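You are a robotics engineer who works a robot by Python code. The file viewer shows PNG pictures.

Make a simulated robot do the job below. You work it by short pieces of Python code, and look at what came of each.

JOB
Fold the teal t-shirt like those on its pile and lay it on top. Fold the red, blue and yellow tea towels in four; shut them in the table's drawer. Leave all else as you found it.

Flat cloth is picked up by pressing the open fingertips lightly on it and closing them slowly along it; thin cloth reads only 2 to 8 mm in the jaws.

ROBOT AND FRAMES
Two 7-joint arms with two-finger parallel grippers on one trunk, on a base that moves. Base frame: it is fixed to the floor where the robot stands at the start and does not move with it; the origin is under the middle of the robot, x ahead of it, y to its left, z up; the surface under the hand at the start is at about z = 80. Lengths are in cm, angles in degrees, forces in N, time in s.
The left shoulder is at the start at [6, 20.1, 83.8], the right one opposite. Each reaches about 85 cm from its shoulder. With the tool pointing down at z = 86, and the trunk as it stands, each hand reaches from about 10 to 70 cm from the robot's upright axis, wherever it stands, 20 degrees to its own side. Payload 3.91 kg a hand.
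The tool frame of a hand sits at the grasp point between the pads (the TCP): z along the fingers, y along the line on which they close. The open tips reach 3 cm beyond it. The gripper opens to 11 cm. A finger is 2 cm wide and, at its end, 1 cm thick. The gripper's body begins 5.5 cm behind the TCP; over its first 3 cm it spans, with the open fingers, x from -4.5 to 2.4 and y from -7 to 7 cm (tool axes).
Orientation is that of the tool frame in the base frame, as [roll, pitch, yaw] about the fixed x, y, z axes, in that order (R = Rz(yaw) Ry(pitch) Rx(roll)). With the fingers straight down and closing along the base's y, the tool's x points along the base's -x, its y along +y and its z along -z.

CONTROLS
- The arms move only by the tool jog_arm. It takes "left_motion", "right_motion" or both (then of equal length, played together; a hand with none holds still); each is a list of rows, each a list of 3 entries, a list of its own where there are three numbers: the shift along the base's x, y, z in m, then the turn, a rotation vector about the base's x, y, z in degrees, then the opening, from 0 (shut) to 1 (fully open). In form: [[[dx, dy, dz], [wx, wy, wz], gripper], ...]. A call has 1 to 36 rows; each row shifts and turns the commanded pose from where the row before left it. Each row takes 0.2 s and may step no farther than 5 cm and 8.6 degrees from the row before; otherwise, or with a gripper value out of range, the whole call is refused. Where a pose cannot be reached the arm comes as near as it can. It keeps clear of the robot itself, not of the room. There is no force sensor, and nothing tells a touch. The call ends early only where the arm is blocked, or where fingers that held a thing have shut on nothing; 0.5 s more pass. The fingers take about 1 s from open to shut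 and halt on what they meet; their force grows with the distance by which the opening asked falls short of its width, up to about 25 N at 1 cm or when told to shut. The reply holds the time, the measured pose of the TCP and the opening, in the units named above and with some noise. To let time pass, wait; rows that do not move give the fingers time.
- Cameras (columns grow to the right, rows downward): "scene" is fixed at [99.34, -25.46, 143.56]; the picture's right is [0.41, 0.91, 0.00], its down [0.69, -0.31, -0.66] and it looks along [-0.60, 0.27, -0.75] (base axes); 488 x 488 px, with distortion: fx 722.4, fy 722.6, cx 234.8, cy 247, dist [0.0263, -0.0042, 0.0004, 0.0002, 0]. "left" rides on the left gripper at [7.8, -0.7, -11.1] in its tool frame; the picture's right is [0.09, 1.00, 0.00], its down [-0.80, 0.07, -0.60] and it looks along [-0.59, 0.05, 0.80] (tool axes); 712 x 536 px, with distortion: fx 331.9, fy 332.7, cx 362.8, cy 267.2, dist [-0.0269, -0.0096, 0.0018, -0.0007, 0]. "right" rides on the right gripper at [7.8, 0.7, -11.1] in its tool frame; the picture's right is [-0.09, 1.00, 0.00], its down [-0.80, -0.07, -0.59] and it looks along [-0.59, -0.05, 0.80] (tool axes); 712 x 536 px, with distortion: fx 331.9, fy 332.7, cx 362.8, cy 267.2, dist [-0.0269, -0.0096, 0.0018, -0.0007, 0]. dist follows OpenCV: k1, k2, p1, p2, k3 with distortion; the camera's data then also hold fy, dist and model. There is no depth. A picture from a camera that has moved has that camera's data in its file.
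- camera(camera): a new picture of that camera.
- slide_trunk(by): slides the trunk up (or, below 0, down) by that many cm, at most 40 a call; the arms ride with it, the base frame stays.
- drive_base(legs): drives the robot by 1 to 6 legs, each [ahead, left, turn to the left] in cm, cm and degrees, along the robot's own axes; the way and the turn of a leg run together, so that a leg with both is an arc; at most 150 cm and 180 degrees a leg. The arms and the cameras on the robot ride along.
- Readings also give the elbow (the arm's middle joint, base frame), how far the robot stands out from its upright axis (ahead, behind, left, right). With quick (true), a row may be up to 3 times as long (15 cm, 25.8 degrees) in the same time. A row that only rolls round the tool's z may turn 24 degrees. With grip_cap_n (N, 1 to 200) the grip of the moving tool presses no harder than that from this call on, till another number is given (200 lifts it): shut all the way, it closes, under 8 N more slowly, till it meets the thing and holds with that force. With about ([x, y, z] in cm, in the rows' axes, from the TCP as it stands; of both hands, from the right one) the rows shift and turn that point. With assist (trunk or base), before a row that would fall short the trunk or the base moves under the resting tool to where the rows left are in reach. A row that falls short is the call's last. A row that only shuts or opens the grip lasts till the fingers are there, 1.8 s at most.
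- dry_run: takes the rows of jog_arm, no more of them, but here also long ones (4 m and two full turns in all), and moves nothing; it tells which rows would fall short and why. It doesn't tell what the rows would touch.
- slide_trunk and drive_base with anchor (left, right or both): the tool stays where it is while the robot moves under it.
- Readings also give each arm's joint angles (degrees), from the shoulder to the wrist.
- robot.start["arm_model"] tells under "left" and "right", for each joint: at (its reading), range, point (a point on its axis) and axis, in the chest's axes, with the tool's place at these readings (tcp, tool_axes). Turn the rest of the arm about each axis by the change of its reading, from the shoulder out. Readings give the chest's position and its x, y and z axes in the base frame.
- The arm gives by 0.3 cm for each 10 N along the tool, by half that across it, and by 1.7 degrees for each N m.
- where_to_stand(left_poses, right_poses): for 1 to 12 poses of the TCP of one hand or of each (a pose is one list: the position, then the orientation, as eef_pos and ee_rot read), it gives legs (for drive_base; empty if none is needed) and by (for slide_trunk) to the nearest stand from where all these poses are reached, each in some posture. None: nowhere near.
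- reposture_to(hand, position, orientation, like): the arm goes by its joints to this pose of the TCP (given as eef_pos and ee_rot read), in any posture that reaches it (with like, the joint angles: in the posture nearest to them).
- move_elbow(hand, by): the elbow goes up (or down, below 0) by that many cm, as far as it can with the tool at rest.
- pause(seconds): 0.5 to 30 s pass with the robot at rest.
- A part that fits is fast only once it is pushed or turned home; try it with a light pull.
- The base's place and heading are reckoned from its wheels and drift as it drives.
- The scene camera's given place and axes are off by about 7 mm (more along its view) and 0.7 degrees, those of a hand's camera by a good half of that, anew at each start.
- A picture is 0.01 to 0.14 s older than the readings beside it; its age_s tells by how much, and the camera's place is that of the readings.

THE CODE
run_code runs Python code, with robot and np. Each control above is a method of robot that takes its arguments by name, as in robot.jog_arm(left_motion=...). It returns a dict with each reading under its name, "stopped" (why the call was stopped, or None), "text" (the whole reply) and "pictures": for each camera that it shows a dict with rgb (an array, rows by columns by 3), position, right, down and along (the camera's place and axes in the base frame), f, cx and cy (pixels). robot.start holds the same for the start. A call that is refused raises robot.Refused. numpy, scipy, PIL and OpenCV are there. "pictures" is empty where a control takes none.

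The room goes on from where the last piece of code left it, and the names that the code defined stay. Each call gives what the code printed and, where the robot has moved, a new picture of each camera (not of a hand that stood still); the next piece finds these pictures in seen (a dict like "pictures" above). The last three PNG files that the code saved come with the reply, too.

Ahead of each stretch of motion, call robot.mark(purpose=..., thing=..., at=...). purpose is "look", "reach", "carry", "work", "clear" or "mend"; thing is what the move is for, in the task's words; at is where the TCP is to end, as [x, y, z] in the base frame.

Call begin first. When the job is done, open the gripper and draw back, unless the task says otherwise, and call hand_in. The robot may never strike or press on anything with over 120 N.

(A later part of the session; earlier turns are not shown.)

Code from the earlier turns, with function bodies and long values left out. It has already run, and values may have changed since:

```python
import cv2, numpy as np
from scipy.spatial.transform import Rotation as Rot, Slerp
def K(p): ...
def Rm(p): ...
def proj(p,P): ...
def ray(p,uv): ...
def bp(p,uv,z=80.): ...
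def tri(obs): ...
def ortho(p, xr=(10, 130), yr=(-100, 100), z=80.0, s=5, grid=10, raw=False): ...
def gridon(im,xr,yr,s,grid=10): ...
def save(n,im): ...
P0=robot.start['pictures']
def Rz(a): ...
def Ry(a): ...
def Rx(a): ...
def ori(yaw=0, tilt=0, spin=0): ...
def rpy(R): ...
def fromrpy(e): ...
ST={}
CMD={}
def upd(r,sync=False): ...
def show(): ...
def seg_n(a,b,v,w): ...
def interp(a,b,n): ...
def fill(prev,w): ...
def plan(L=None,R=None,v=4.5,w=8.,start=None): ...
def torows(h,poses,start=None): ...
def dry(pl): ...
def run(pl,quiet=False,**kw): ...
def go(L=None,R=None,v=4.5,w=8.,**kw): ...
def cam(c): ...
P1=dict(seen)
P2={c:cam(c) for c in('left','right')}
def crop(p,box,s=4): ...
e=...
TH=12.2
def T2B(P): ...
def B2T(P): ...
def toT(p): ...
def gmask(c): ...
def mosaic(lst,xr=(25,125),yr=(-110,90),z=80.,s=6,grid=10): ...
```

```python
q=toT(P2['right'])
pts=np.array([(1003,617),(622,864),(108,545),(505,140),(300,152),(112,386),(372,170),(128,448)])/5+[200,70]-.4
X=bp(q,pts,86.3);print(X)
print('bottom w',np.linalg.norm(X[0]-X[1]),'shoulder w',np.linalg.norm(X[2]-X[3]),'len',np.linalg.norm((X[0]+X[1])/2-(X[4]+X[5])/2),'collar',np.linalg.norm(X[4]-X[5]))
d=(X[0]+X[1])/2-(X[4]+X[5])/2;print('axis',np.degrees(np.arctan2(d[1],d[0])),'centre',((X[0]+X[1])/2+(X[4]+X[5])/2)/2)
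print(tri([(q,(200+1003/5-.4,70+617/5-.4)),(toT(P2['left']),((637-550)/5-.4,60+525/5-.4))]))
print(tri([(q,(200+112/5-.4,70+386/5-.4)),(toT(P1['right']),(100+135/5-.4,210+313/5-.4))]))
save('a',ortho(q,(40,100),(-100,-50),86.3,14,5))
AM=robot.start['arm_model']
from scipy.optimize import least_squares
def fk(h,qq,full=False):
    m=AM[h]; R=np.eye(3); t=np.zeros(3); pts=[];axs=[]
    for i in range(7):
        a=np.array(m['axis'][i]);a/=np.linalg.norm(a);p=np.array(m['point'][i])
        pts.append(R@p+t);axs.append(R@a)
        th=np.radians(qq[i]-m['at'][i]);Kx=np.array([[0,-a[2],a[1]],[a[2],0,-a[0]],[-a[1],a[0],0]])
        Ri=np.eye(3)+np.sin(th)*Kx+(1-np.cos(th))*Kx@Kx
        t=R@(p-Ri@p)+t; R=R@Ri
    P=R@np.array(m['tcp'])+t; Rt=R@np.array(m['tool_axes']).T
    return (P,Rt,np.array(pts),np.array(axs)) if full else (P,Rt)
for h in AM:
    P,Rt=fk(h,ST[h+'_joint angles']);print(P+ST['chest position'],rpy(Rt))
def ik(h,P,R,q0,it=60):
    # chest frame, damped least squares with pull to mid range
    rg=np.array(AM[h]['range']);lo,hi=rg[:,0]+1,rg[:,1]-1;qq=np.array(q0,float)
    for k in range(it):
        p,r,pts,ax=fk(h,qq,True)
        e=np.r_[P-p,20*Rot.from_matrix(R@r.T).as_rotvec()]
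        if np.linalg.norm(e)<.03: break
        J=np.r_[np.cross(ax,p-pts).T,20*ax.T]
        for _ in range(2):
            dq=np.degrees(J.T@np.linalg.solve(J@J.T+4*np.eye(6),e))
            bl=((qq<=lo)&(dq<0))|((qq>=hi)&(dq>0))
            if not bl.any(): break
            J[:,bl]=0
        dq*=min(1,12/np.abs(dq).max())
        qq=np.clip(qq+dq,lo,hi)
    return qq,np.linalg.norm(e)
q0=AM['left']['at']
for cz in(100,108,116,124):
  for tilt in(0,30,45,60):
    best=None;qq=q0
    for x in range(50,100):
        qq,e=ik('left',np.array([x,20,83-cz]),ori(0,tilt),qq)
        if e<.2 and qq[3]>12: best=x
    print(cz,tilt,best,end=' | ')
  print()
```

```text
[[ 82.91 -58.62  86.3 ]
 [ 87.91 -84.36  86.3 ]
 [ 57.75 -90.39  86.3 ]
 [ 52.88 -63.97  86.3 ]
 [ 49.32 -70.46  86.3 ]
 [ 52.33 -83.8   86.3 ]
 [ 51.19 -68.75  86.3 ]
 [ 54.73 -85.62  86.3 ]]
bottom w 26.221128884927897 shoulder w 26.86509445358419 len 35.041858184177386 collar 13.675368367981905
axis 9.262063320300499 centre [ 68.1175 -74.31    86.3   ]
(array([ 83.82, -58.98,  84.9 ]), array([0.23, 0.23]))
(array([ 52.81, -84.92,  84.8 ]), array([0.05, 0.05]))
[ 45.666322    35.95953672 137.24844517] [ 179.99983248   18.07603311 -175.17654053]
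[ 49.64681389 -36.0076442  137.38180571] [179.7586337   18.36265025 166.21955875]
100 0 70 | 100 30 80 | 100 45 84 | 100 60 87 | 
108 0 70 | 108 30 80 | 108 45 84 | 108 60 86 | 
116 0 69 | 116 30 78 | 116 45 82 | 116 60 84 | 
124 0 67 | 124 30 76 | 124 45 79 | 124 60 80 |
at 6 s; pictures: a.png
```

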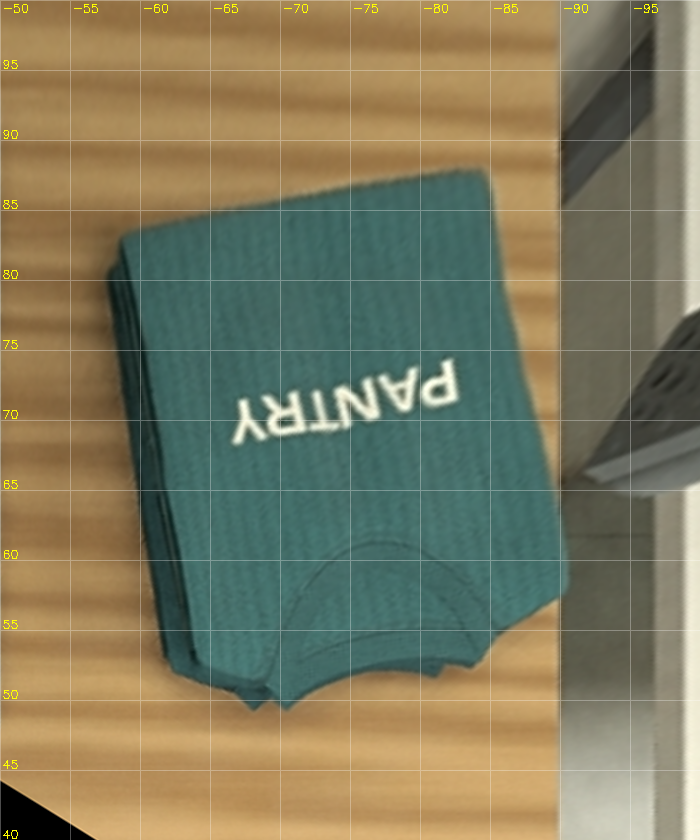

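```python
RT=Rz(TH)
def posT(h): return np.array(ST[h+'_eef_pos'],float)@RT
def rotT(h): return RT.T@fromrpy(ST[h+'_ee_rot'])
def baseT():
    b=ST['robot x, y, heading']; p=np.array([b[0],b[1],0])@RT; return np.array([p[0],p[1],b[2]-TH])
def upd(r,sync=False):
    for k,v in r.items():
        if k not in('pictures','text'): ST[k]=v
    if sync:
        for h in('left','right'): CMD[h]=[posT(h),rotT(h),CMD[h][2]]
upd({},True)
def torows(h,poses,start=None):
    c=start or CMD[h]; rows=[]
    for p in poses:
        rows.append([[float(x) for x in RT@(p[0]-c[0])/100],[float(x) for x in RT@np.degrees(Rot.from_matrix(p[1]@c[1].T).as_rotvec())],float(np.clip(p[2],0,1))]); c=p
    return rows
def show():
    for h in('left','right'):
        R=rotT(h)
        print(h,np.round(posT(h),2),'z',np.round(R[:,2],2),'y',np.round(R[:,1],2),'open',ST[h+'_opening'],'q',ST[h+'_joint angles'])
    print('t',ST['time_s'],'baseT',np.round(baseT(),2),'chest z',ST['chest position'][2],'stopped',ST['stopped'])
def run(pl,quiet=False,**kw):
    n=len(next(iter(pl.values())))
    k=int(np.ceil(n/36)); ch=int(np.ceil(n/k))
    for i in range(0,n,ch):
        r=robot.jog_arm(**{h+'_motion':torows(h,pl[h][i:i+ch]) for h in pl},**kw)
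        upd(r)
        if r['stopped']:
            print('STOPPED',r['stopped']); print(r['text']); upd(r,True)
            for h in pl: CMD[h][2]=pl[h][min(i+ch,n)-1][2]
            raise RuntimeError('stopped')
        for h in pl: CMD[h]=list(pl[h][min(i+ch,n)-1])
        if 'fall' in r['text'] or 'fell' in r['text'] or 'short' in r['text']: print(r['text'])
    if not quiet:
        show()
        for h in pl: print(h,'err',np.round(posT(h)-CMD[h][0],2),round(np.degrees(Rot.from_matrix(rotT(h)@CMD[h][1].T).magnitude()),1))
    return r
def leg_to(u,w,hd=0,b=None):
    b=baseT() if b is None else b; th=hd-b[2]
    d=Rz(-b[2]-th/2)@np.array([u-b[0],w-b[1],0])/np.sinc(np.radians(th/2)/np.pi)
    return [float(d[0]),float(d[1]),float(th)]
def drive(u,w,hd=0,**kw):
    r=robot.drive_base(legs=[leg_to(u,w,hd)],**kw); upd(r,True); show()
    if r['stopped']: print(r['text'])
    return r
def trunk(z,**kw):
    r=robot.slide_trunk(by=float(z-ST['chest position'][2]),**kw); upd(r,True); show(); return r
def mark(purpose,thing,at): robot.mark(purpose=purpose,thing=thing,at=[float(x) for x in np.round(T2B(at),1)])
def camT(c): return toT(cam(c))
def both(): return [(c,cam(c)) for c in('left','right')]
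mark('reach','teal t-shirt',[39.5,1,83])
drive(3,-23.5,0)
P3=dict(both())
save('a',mosaic(list(P3.items()),s=7))
```

```text
left [ 48.88  12.56 137.09] z [ 0.3   0.02 -0.95] y [-0.08  1.   -0.  ] open 10.99 q [-7.4, 12.9, -5.8, 43.4, -20.5, 104.5, -5.1]
right [ 52.51 -59.35 137.11] z [ 0.3  -0.07 -0.95] y [0.24 0.97 0.  ] open 10.99 q [-4.3, 21.8, 0.4, 31.6, -26.0, 107.4, 3.1]
t 8.1 baseT [  2.65 -23.08  -0.3 ] chest z 108.69 stopped None
at 8 s; pictures: scene, right, left, a.png
```

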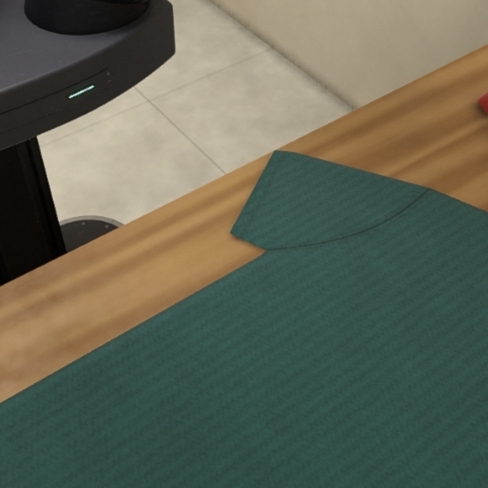

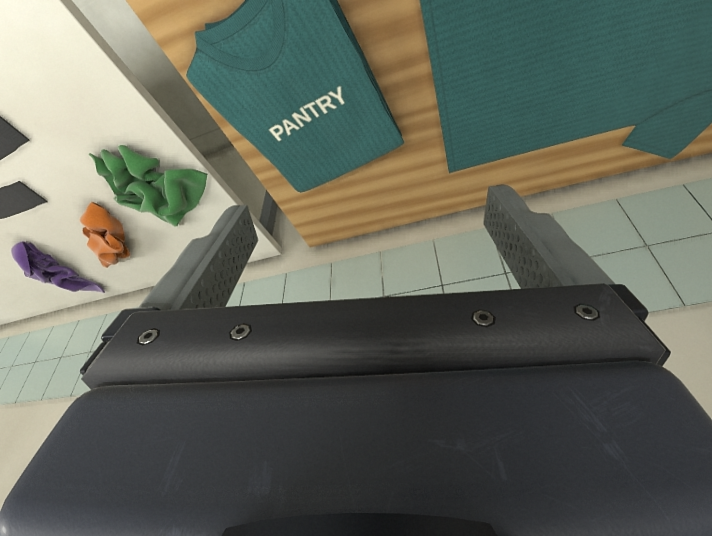

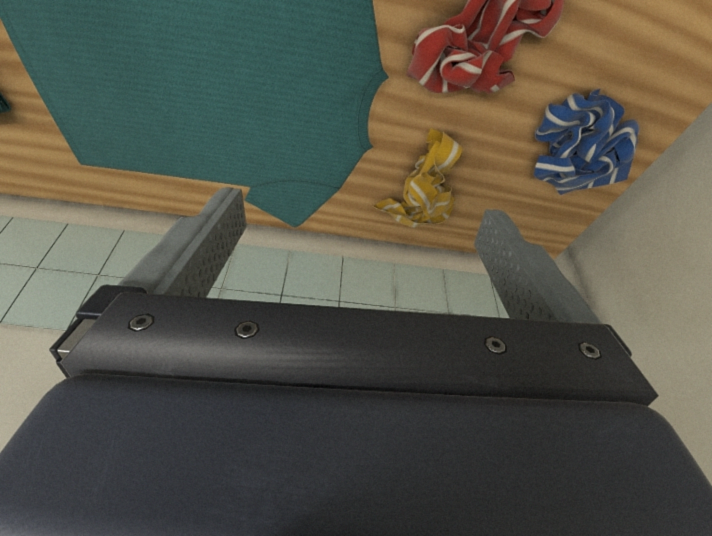

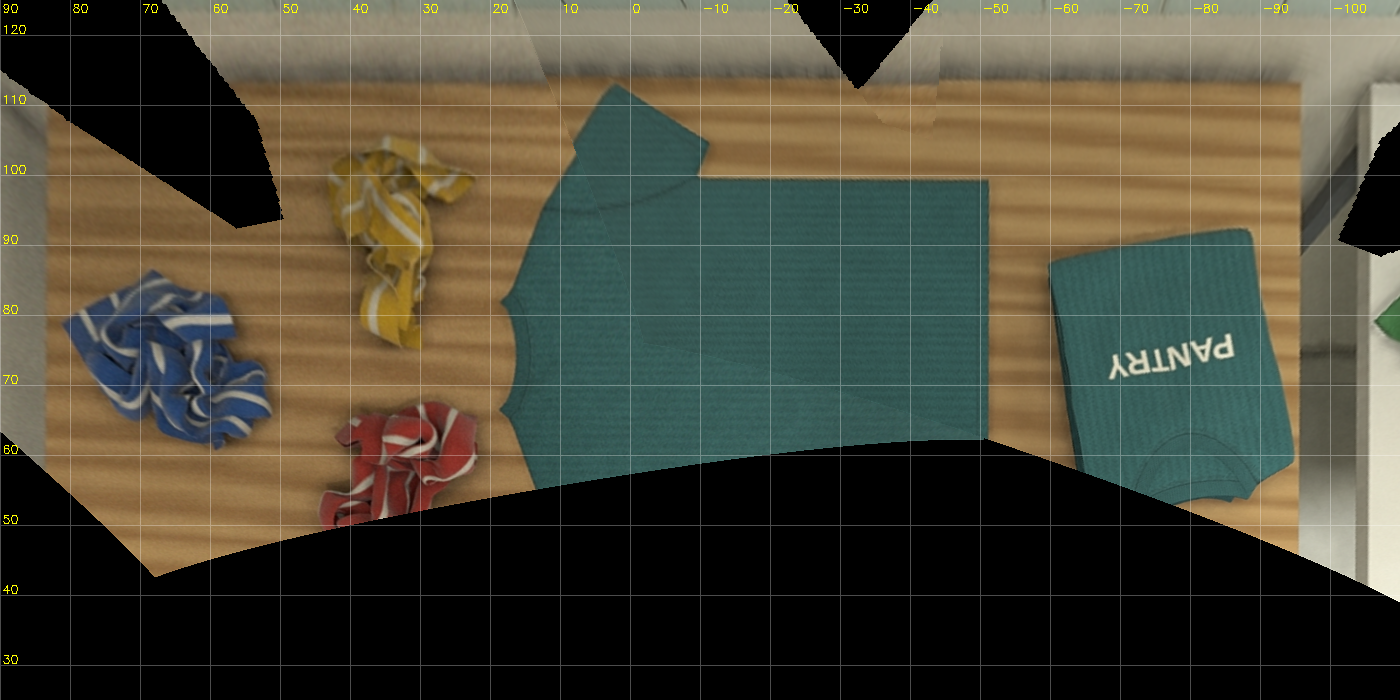

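```python
def tcp(u,w,zl,R):
    # TCP such that the fingertips' middle is over (u,w) and their lowest edge at height zl
    z=R[:,2]; p=np.array([u,w,zl+abs(R[2,0])*1.0]); return p-3*z
def W(u,w,zl,R,g=None): return (tcp(u,w,zl,R),R,g)
def G(cm): return cm/11.
RL=ori(-11.5,20);RR=ori(0,25)
pl=plan([W(39.8,.9,85,RL,G(4))],[W(51.2,-47.6,85,RR,G(4))])
dry(pl)
run(pl)
P4=dict(both())
save('a',np.hstack([ortho(toT(P4['left']),(30,60),(-15,15),80.2,20,5),ortho(toT(P4['right']),(35,65),(-62,-32),80.2,20,5)]))
```

```text
dry 12 rows step 1 : every row is in reach
left [38.71  1.12 88.09] z [ 0.34 -0.07 -0.94] y [ 0.2   0.98 -0.  ] open 3.99 q [-17.5, 30.2, -36.0, 138.0, -43.9, -9.2, 19.0]
right [ 49.81 -47.58  88.13] z [ 0.42  0.   -0.91] y [-0.  1. -0.] open 3.99 q [-17.4, 39.0, -31.3, 119.9, -50.1, -3.5, 42.6]
t 11.1 baseT [  2.64 -23.08  -0.3 ] chest z 108.69 stopped None
left err [-0.08  0.02 -0.07] 0.2
right err [-0.12  0.02 -0.01] 0.2
at 11 s; pictures: scene, right, left, a.png
```

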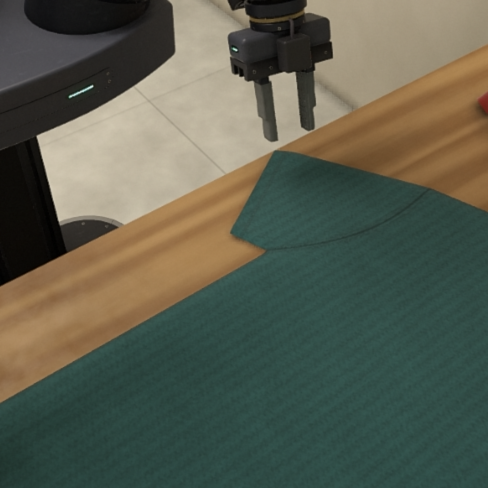

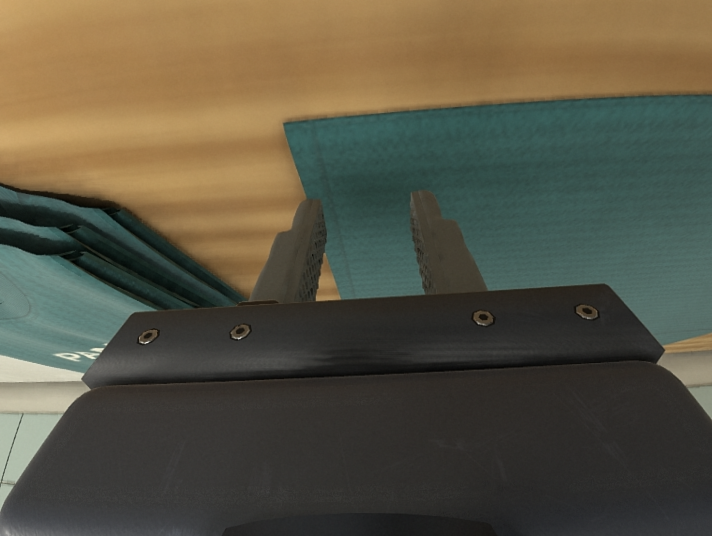

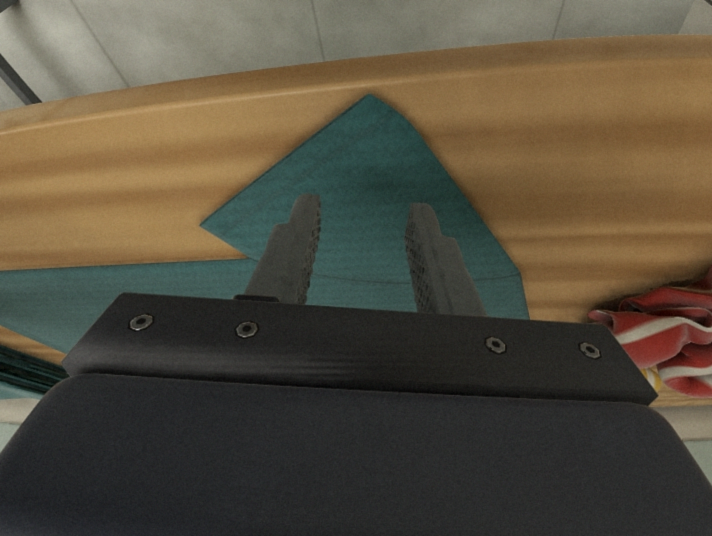

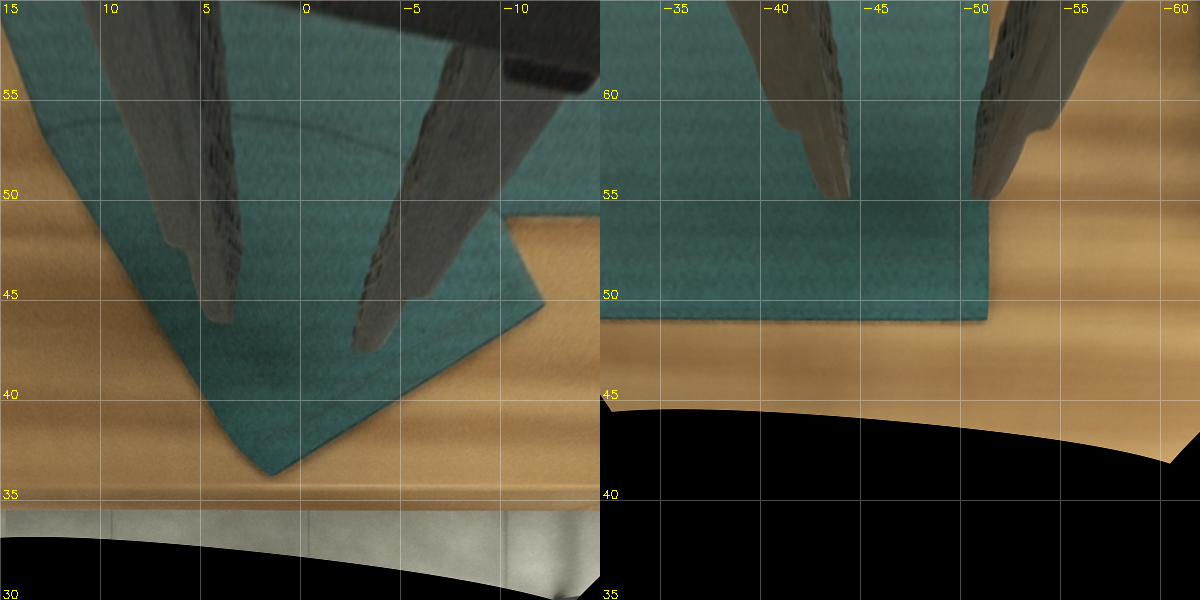

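```python
def low(h): 
    R=rotT(h);p=posT(h)+3*R[:,2]; return round(p[2]-abs(R[2,0]),2)
go([W(40.3,.6,81,RL),W(40.3,.6,79.9,RL)],[W(51.0,-47.9,81,RR),W(51.0,-47.9,79.9,RR)],v=[3,.6])
print(low('left'),low('right'))
```

```text
left [39.22  0.86 83.34] z [ 0.34 -0.07 -0.94] y [ 0.2   0.98 -0.  ] open 3.95 q [-16.1, 44.6, -37.8, 135.8, -38.4, -21.9, 16.8]
right [ 49.61 -47.89  83.27] z [ 0.43  0.   -0.9 ] y [-0.  1. -0.] open 3.99 q [-19.2, 50.9, -37.9, 118.9, -44.1, -15.3, 40.8]
t 12.2 baseT [  2.65 -23.08  -0.3 ] chest z 108.74 stopped None
left err [-0.08  0.06  0.28] 0.4
right err [-0.12  0.01  0.23] 0.3
80.18 80.13
at 12 s; pictures: scene, right, left
```

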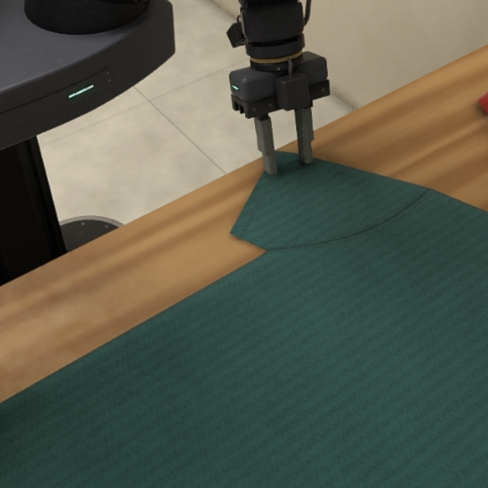

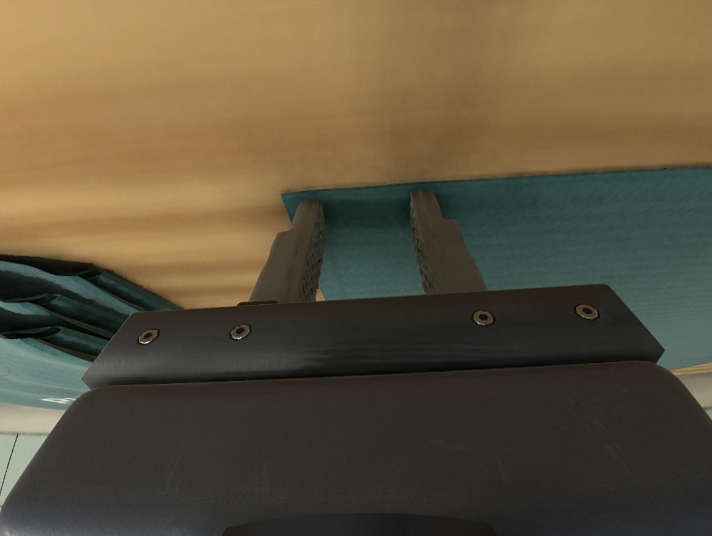

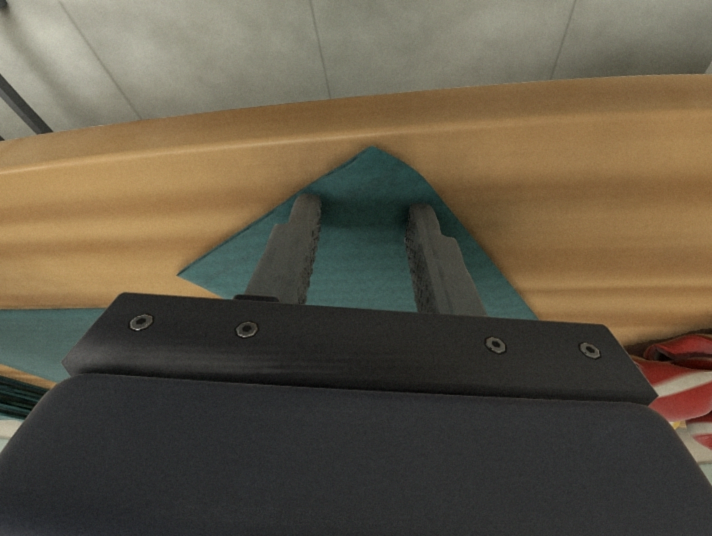

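```python
def closing(h,shift=(0,0,0),g0=None,step=.55):
    p,R,g=CMD[h]; g=g*11; shift=np.array(shift,float)
    n=max(1,int(round((g-1.4)/step))); out=[]
    for i in range(1,n+1):
        gi=g-(g-1.4)*i/n; out.append([p+shift*(1-gi/g),R,gi/11])
    out+= [[p+shift,R,0.]]*3
    return out
def pad(pl):
    n=max(len(x) for x in pl.values())
    return {h:x+[x[-1]]*(n-len(x)) for h,x in pl.items()}
run(pad({'left':closing('left'),'right':closing('right',(0,1.0,0))}))
```

```text
left [39.24  0.79 83.34] z [ 0.34 -0.07 -0.94] y [ 0.2   0.98 -0.  ] open 0.32 q [-15.8, 44.3, -37.4, 135.7, -38.6, -21.6, 16.9]
right [ 49.68 -46.92  83.28] z [ 0.43  0.   -0.9 ] y [-0.  1.  0.] open 0.35 q [-20.8, 51.4, -37.8, 118.9, -42.6, -14.7, 41.0]
t 14.2 baseT [  2.65 -23.08  -0.3 ] chest z 108.7 stopped None
left err [-0.05 -0.01  0.28] 0.6
right err [-0.06 -0.02  0.24] 0.2
at 14 s; pictures: scene, right, left
```

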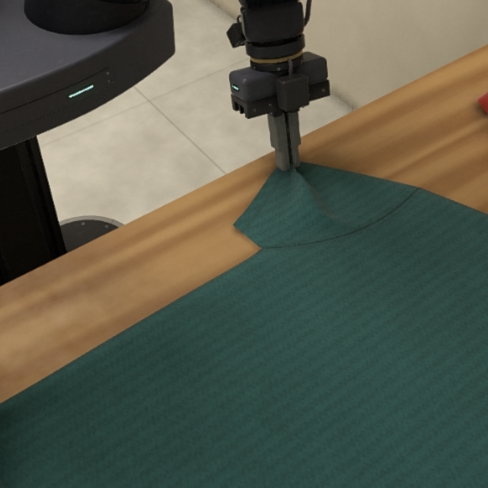

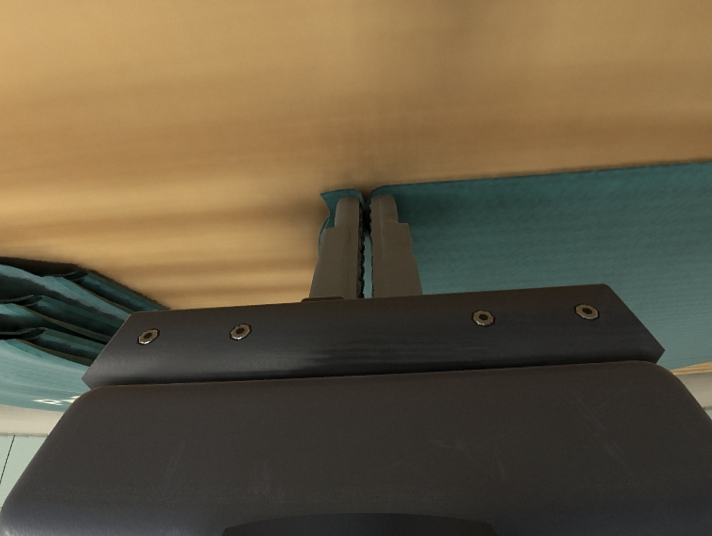

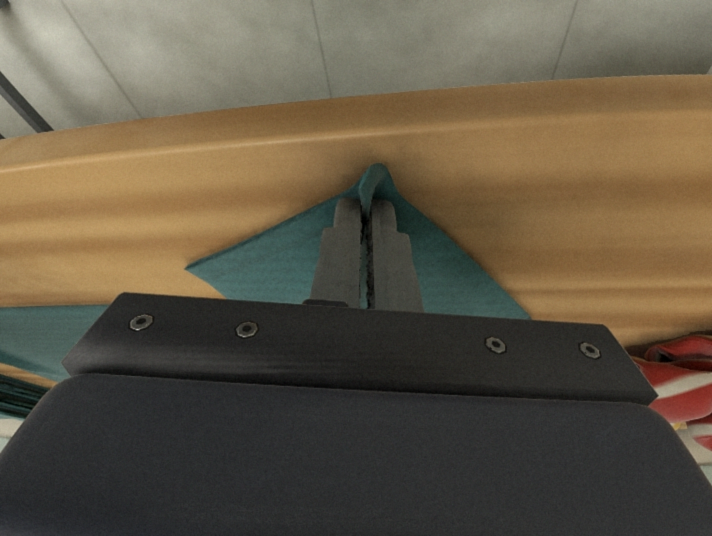

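```python
def arc(u0,u1,w0,w1,z0,z1,hgt,t0,t1,yaw0,yaw1,a,b,n,g=0.,spin=0):
    out=[]
    for s in np.linspace(a,b,n+1)[1:]:
        th=np.pi*s;f=(1-np.cos(th))/2
        out.append(list(W(u0+(u1-u0)*f,w0+(w1-w0)*f,z0+(z1-z0)*s+hgt*np.sin(th),ori(yaw0+(yaw1-yaw0)*s,t0+(t1-t0)*s,spin),g)))
    return out
mark('work','teal t-shirt',[82,.6,84])
aL=(40.3,81.6,.6,.6,80.1,81.2,17,20,-20,-11.5,11.5); aR=(51,70.6,-46.9,-46.9,80.1,81.0,8.5,25,-35,0,0)
pl={'left':arc(*aL,0,.5,11),'right':arc(*aR,0,.5,11)}
run(pl)
def toRobot(p,b):
    q=dict(p);Rb=Rz(b[2])
    for k in('right','down','along'): q[k]=np.asarray(p[k],float)@Rb
    q['position']=(np.asarray(p['position'])-[b[0],b[1],0])@Rb;return q
s1=toRobot(P1['scene'],[.19,.01,.2]);s2=toRobot(cam('scene'),ST['robot x, y, heading'])
def xy2(a,ua,b,ub):
    da=ray(a,[ua])[0];db=ray(b,[ub])[0]
    t=np.linalg.solve(np.c_[da[:2],-db[:2]],(b['position']-a['position'])[:2]);return a['position']+da*t[0],b['position']+db*t[1]
print('column corner',xy2(s1,(160,150),s2,(52,195)))
print('led',tri([(s1,(200,35)),(s2,(82,92))]))
save('a',np.hstack([crop(s1,(0,0,300,280),2),crop(s2,(0,0,300,280),2)]))
```

```text
left [ 60.9    0.6  100.62] z [ 0. -0. -1.] y [ 0.  1. -0.] open 0.32 q [-3.0, 42.4, -3.9, 70.0, -18.6, 68.4, 7.3]
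right [ 60.91 -46.81  92.15] z [-0.09 -0.   -1.  ] y [-0.  1.  0.] open 0.35 q [6.8, 52.8, 9.3, 67.7, -29.9, 67.9, 12.9]
t 17.1 baseT [  2.65 -23.08  -0.3 ] chest z 108.73 stopped None
left err [-0.05  0.   -0.03] 0.3
right err [-0.15  0.09  0.02] 0.2
column corner (array([-417.58529222,  126.38323209, -323.05312436]), array([-417.58529222,  126.38323209, -348.96388069]))
led (array([17.92,  5.52, 88.27]), array([0.12, 0.12]))
at 18 s; pictures: scene, right, left, a.png
```

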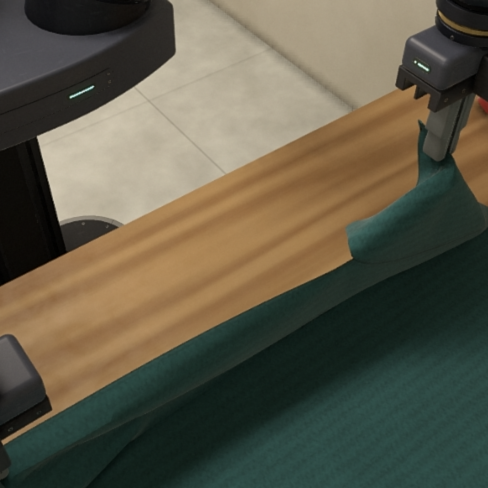

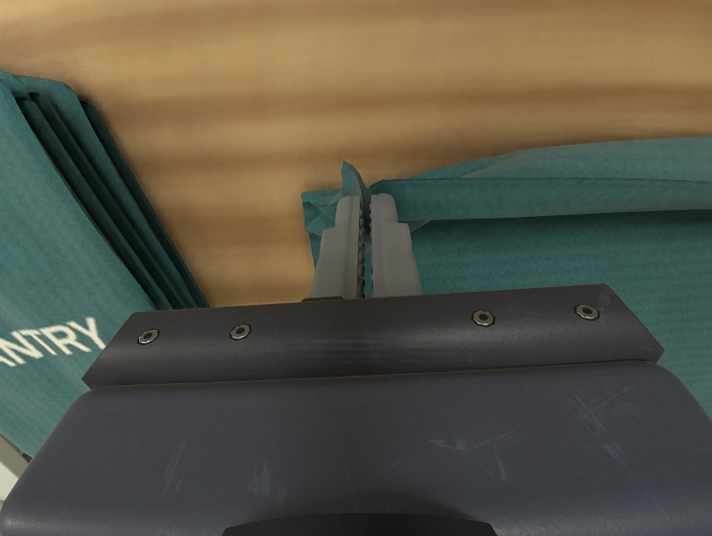

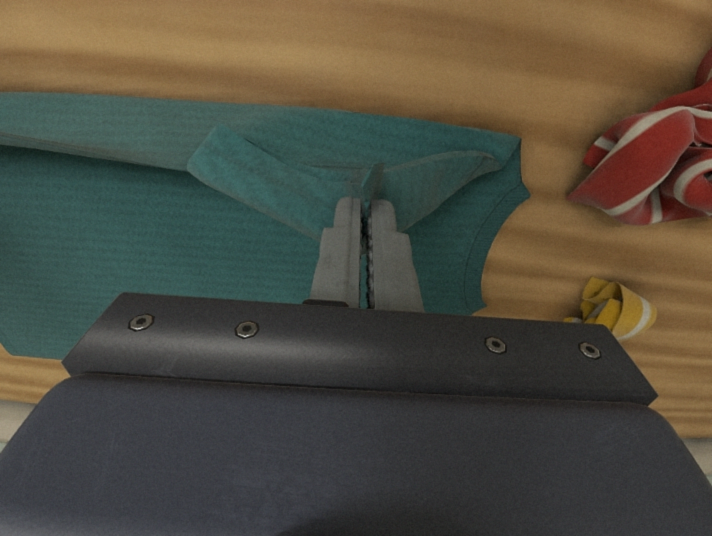

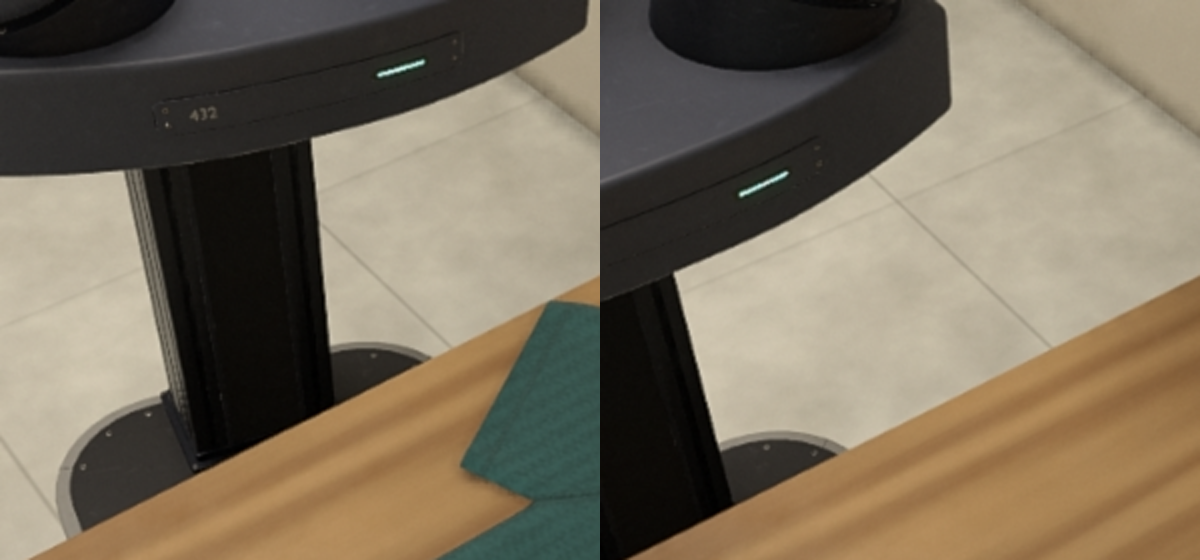

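```python
X,res=tri([(s1,(187,177.5)),(s2,(90,224))]);print(X,res)
for z in(X[2],25,30,35): print(z,bp(s1,[(98,234),(81,198),(166,200),(29,240)],z))
print(bp(s1,[(100,85),(0,87),(294,12)],84.5))
```

```text
[-12.4   13.12  32.8 ] [0.53 0.53]
32.8 [[ -4.23 -10.47  32.8 ]
 [-15.86 -10.71  32.8 ]
 [ -7.77   5.85  32.8 ]
 [ -8.41 -23.84  32.8 ]]
25 [[-11.5   -9.39  25.  ]
 [-23.95  -9.64  25.  ]
 [-15.29   8.08  25.  ]
 [-15.98 -23.7   25.  ]]
30 [[ -6.84 -10.08  30.  ]
 [-18.76 -10.32  30.  ]
 [-10.47   6.65  30.  ]
 [-11.13 -23.79  30.  ]]
35 [[ -2.18 -10.77  35.  ]
 [-13.58 -11.01  35.  ]
 [ -5.65   5.22  35.  ]
 [ -6.28 -23.88  35.  ]]
[[ 17.98  -9.35  84.5 ]
 [ 12.97 -21.71  84.5 ]
 [ 12.46  22.87  84.5 ]]
at 18 s; pictures: none, as the robot has not moved
```

```python
c0={h:list(CMD[h]) for h in CMD}
trunk(112.5,anchor='both')
drive(29,-23.3,0,anchor='both')
pl={'left':arc(*aL,.5,1,11),'right':arc(*aR,.5,1,11)}
dry(pl)
```

```text
left [ 60.91   0.68 100.52] z [ 0. -0. -1.] y [ 0.  1. -0.] open 0.32 q [-1.7, 45.1, -4.3, 72.3, -18.9, 63.2, 7.6]
right [ 60.93 -46.86  92.07] z [-0.09 -0.   -1.  ] y [-0.  1.  0.] open 0.35 q [8.1, 56.4, 9.0, 68.1, -31.3, 63.8, 13.6]
t 19.0 baseT [  2.65 -23.08  -0.3 ] chest z 112.45 stopped None
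left [ 60.56   0.82 100.63] z [-0. -0. -1.] y [-0.01  1.    0.  ] open 0.32 q [-7.1, 9.6, -9.0, 130.3, -27.8, 43.2, 19.4]
right [ 60.65 -46.67  92.2 ] z [-0.09 -0.   -1.  ] y [-0.  1.  0.] open 0.35 q [7.9, 27.1, 1.6, 129.9, -41.5, 32.9, 31.5]
t 25.1 baseT [ 29.07 -23.43   0.2 ] chest z 112.43 stopped None
dry 11 rows step 1 : every row is in reach
at 26 s; pictures: scene, left
```

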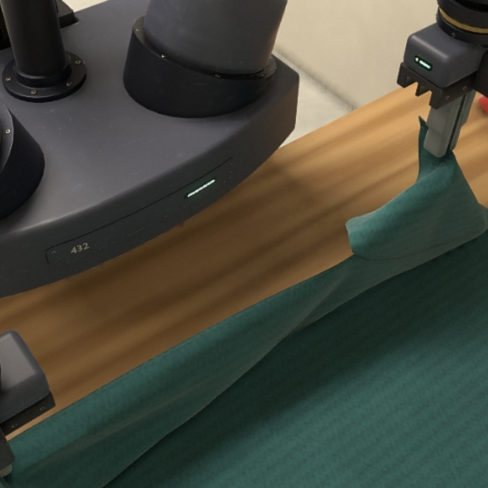

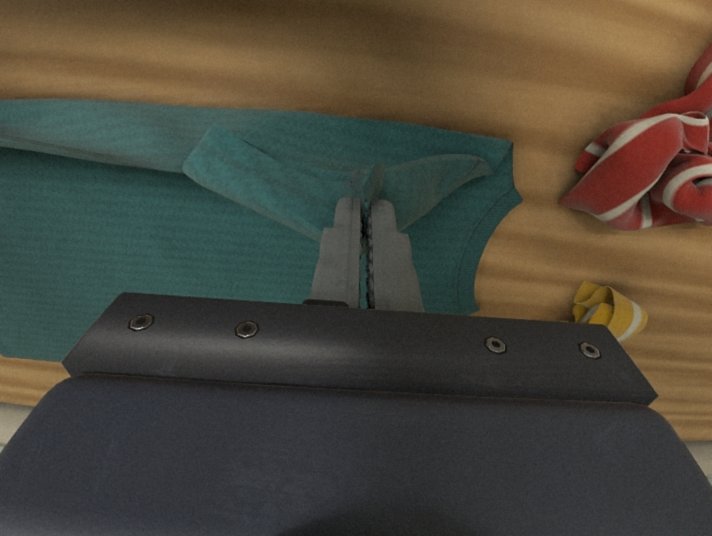

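```python
run(pl)
def view(xr=(35,120),yr=(-65,35),z=80.4,s=10,cams=('left','right'),name='a',grid=10):
    global LAST
    LAST={c:cam(c) for c in cams}
    save(name,mosaic(list(LAST.items()),xr,yr,z,s,grid))
view()
save('b',mosaic([('scene',cam('scene'))],(35,100),(-55,35),80.4,10))
```

```text
left [82.63  0.73 84.39] z [-0.33 -0.07 -0.94] y [-0.2   0.98 -0.  ] open 0.32 q [4.7, 66.5, -6.7, 63.4, -12.4, 68.2, 12.8]
right [ 72.37 -46.88  84.08] z [-0.58  0.   -0.82] y [0. 1. 0.] open 0.35 q [11.3, 63.7, 4.5, 78.1, -26.0, 74.9, 13.6]
t 28.2 baseT [ 29.06 -23.43   0.2 ] chest z 112.45 stopped None
left err [ 0.03 -0.07  0.03] 0.3
right err [0.05 0.02 0.05] 0.1
at 28 s; pictures: scene, right, left, a.png, b.png
```

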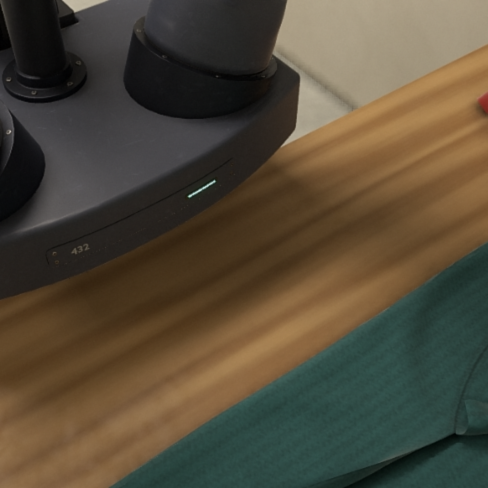

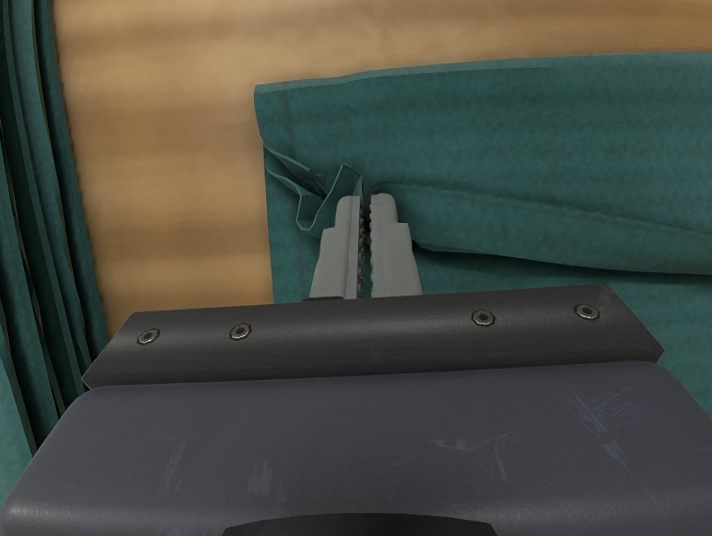

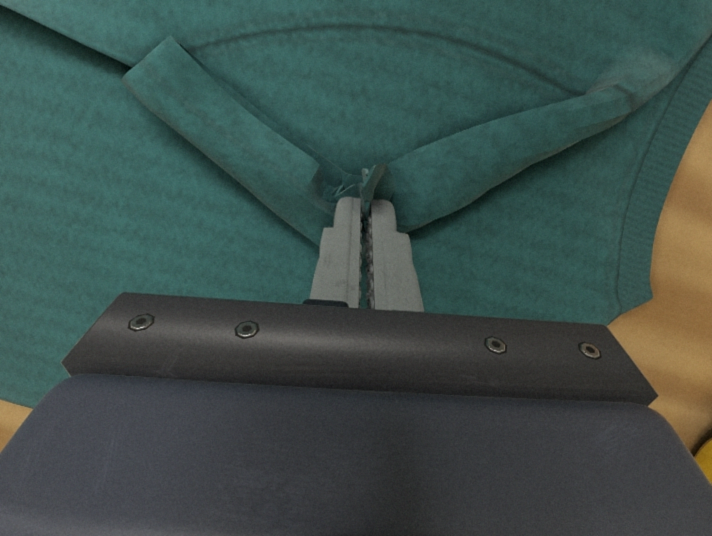

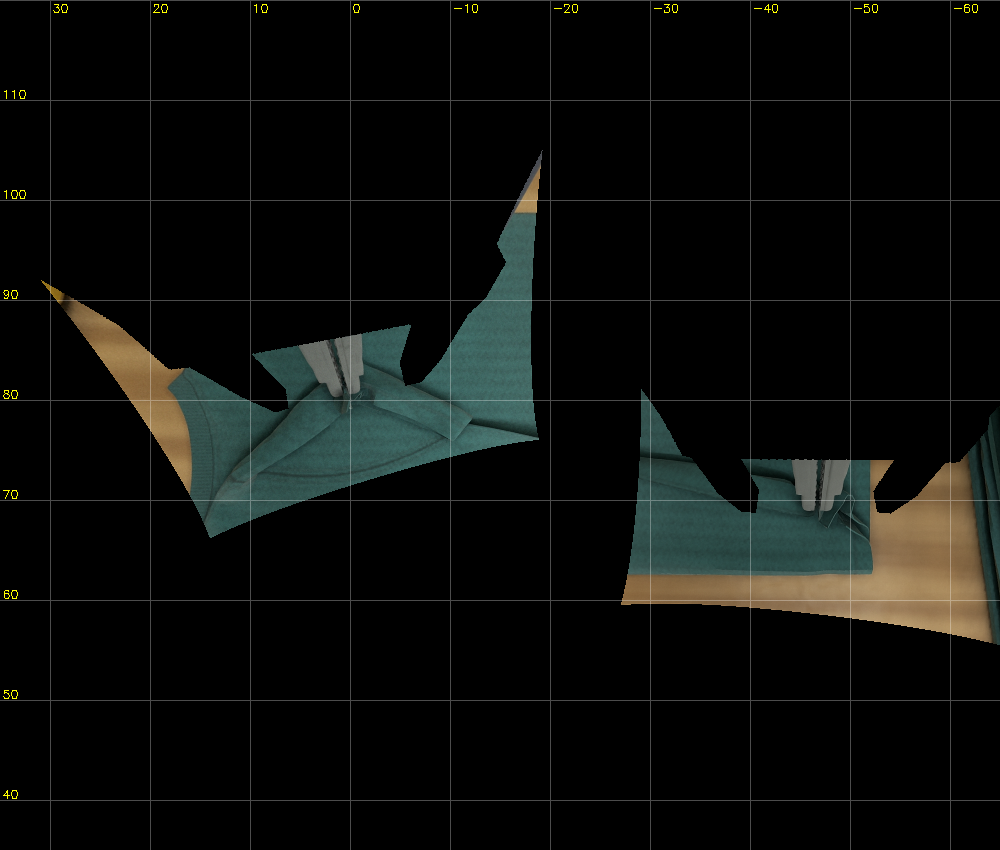

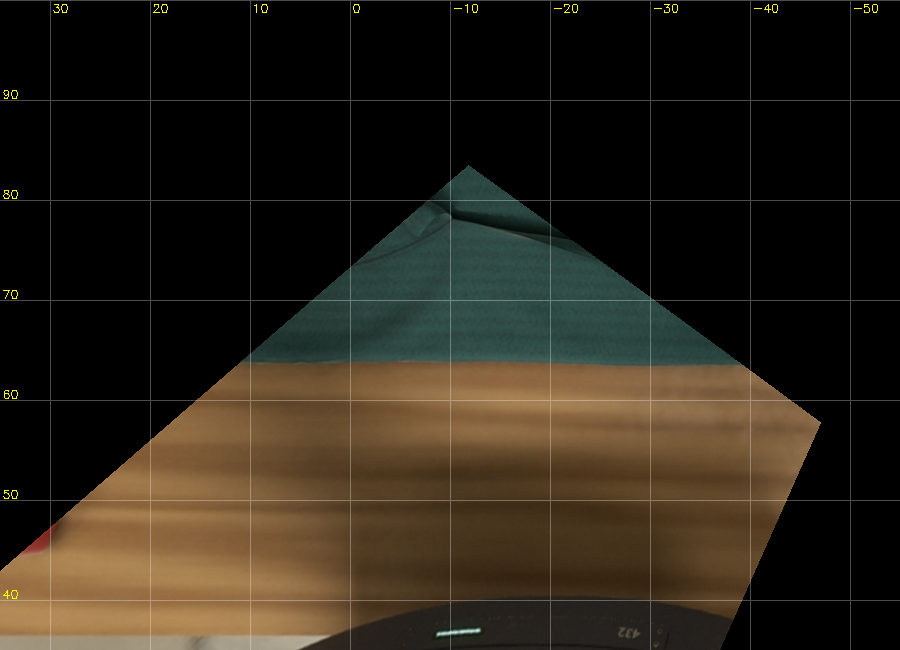

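```python
from scipy.interpolate import CubicSpline,PchipInterpolator
def spl(keys,n):
    # keys rows: u,w,zl,yaw,tilt,spin,g ; first row is the start
    k=np.array(keys,float);t=np.arange(len(k));f=PchipInterpolator(t,k)
    return [list(W(*x[:3],ori(x[3],x[4],x[5]),x[6])) for x in f(np.linspace(0,len(k)-1,n+1)[1:])]
def maxstep(pl):
    o={}
    for h in pl:
        r=torows(h,pl[h]);o[h]=(round(max(np.linalg.norm(x[0]) for x in r)*100,1),round(max(np.linalg.norm(x[1]) for x in r),1))
    return o
KL=[(81.6,.6,81.2,11.5,-20,0,0),(73,.6,94,6,-15,0,0),(57,.6,101.5,0,-8,0,0),(55,.6,97.5,0,-8,0,0),(66,.6,95.5,4,-22,0,0),(74,.6,89,8,-36,0,0),(77.5,.6,82.5,10,-45,0,0)]
KR=[(70.6,-46.9,81,0,-35,0,0),(66,-46.9,88,0,-28,0,0),(58,-46.9,91.3,0,-18,0,0),(56.5,-46.9,88.3,0,-18,0,0),(62,-46.9,87.7,0,-32,0,0),(66.5,-46.9,85,0,-46,0,0),(68.3,-46.9,82,0,-55,0,0)]
pl={'left':spl(KL,30),'right':spl(KR,30)};print(maxstep(pl));r=dry(pl)
if 'every row' in r['text']:
    mark('mend','teal t-shirt',[79,.6,85]);run(pl);view()
    save('b',mosaic([('scene',cam('scene'))],(35,100),(-55,35),80.4,10))
```

```text
{'left': (np.float64(4.5), np.float64(3.8)), 'right': (np.float64(2.2), np.float64(3.7))}
dry 30 rows step 1 : every row is in reach
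left [79.65  0.94 85.3 ] z [-0.69 -0.12 -0.71] y [-0.18  0.98  0.  ] open 0.32 q [7.2, 78.5, -7.6, 43.2, -8.2, 100.3, 8.1]
right [ 70.76 -46.89  84.56] z [-0.82 -0.   -0.57] y [ 0.  1. -0.] open 0.35 q [11.3, 73.7, 3.1, 64.7, -21.8, 97.0, 10.5]
t 34.7 baseT [ 29.06 -23.43   0.2 ] chest z 112.48 stopped None
left err [ 0.06 -0.03 -0.03] 0.3
right err [0.   0.01 0.02] 0.1
at 35 s; pictures: scene, right, left, a.png, b.png
```

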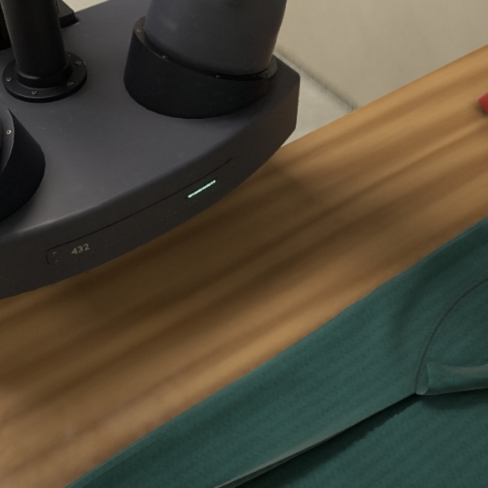

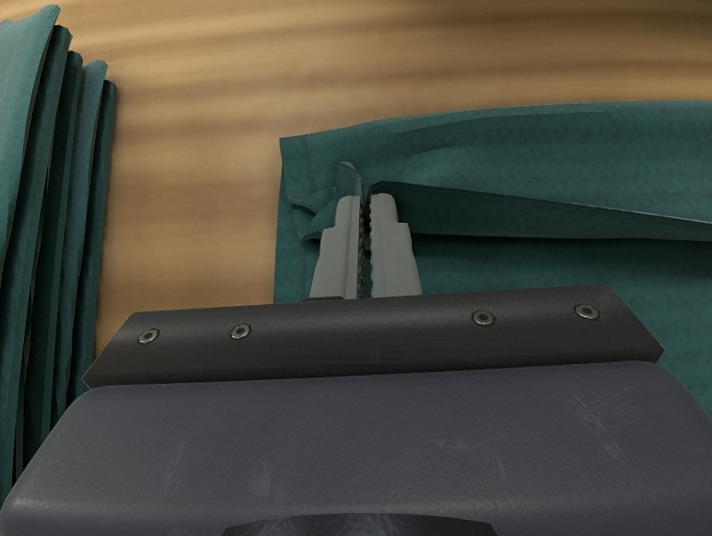

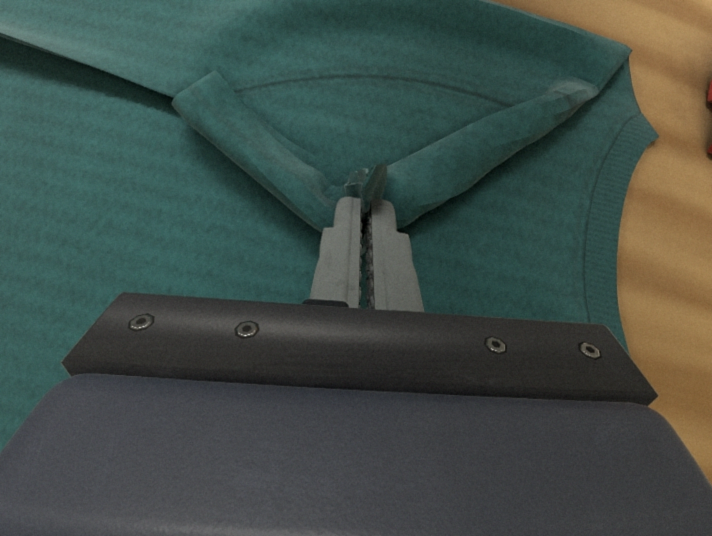

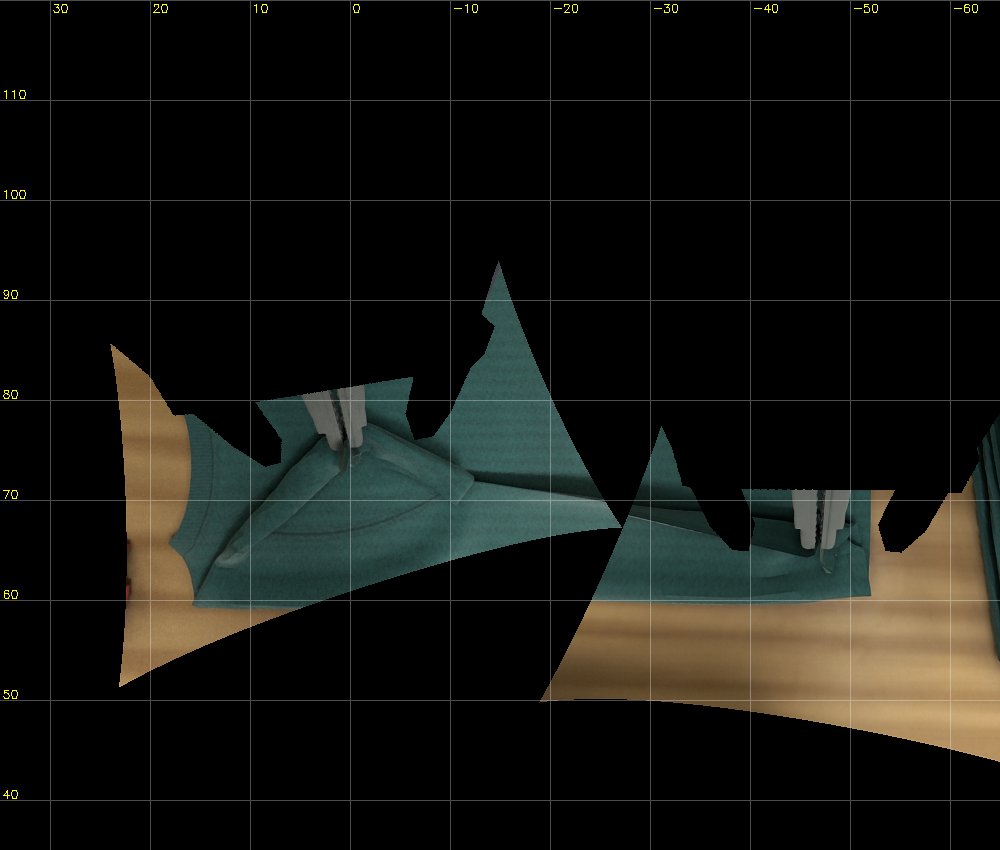

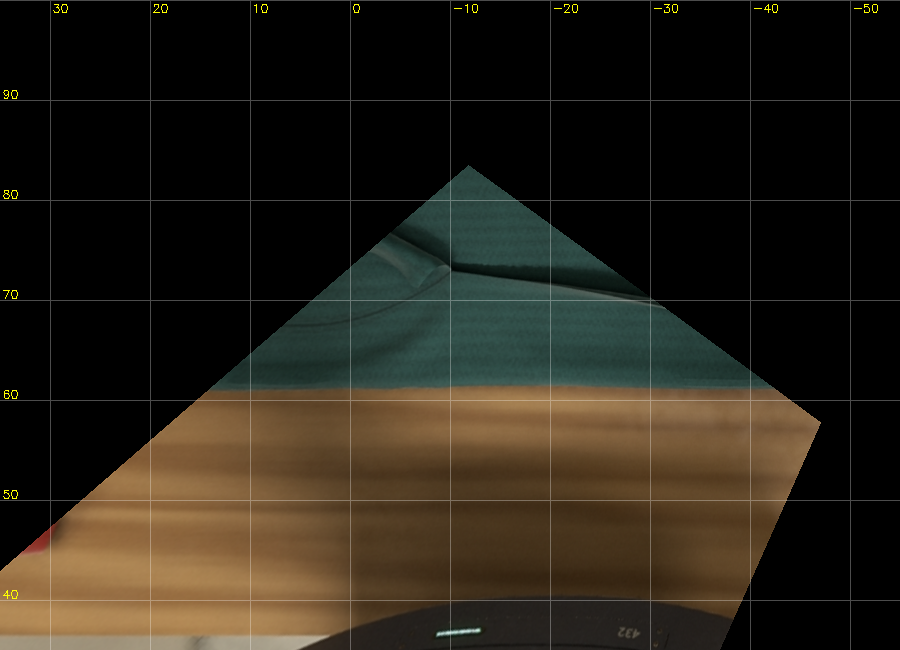

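```python
mark('clear','teal t-shirt',[90,0,100])
KL=[(77.5,.6,82.5,10,-45,0,0),(78.8,.6,82,10,-45,0,0),(79.3,.6,81.6,10,-44,0,G(2)),(80.5,.6,81.3,10,-40,0,G(4)),(85,.6,81.4,8,-30,0,G(4)),(89,.3,88,4,-10,0,G(4)),(92,0,99,0,12,0,G(4))]
KR=[(68.3,-46.9,82,0,-55,0,0),(68.8,-47.2,81.8,0,-55,0,0),(69.2,-47.8,81.6,0,-54,0,G(2)),(70.2,-48.4,81.3,0,-50,0,G(4)),(74.5,-48.4,81.4,0,-40,0,G(4)),(80,-48,88,0,-22,0,G(4)),(86,-47,99,0,-5,0,G(4))]
pl={'left':spl(KL,22),'right':spl(KR,22)};print(maxstep(pl));r=dry(pl)
if 'every row' in r['text']:
    run(pl);view()
```

```text
{'left': (np.float64(3.5), np.float64(6.3)), 'right': (np.float64(3.7), np.float64(5.3))}
dry 22 rows step 1 : every row is in reach
left [ 9.1420e+01 -7.0000e-02  1.0217e+02] z [ 0.2   0.   -0.98] y [-0.  1. -0.] open 4.03 q [-5.8, 45.5, -8.9, 70.4, -16.8, 53.2, 7.0]
right [ 86.28 -47.07 102.09] z [-0.09  0.   -1.  ] y [0. 1. 0.] open 4.03 q [4.7, 46.3, 8.3, 67.6, -26.8, 74.1, 11.7]
t 40.4 baseT [ 29.06 -23.43   0.2 ] chest z 112.45 stopped None
left err [ 0.04 -0.07  0.03] 0.3
right err [ 0.02 -0.07  0.01] 0.2
at 40 s; pictures: scene, right, left, a.png
```

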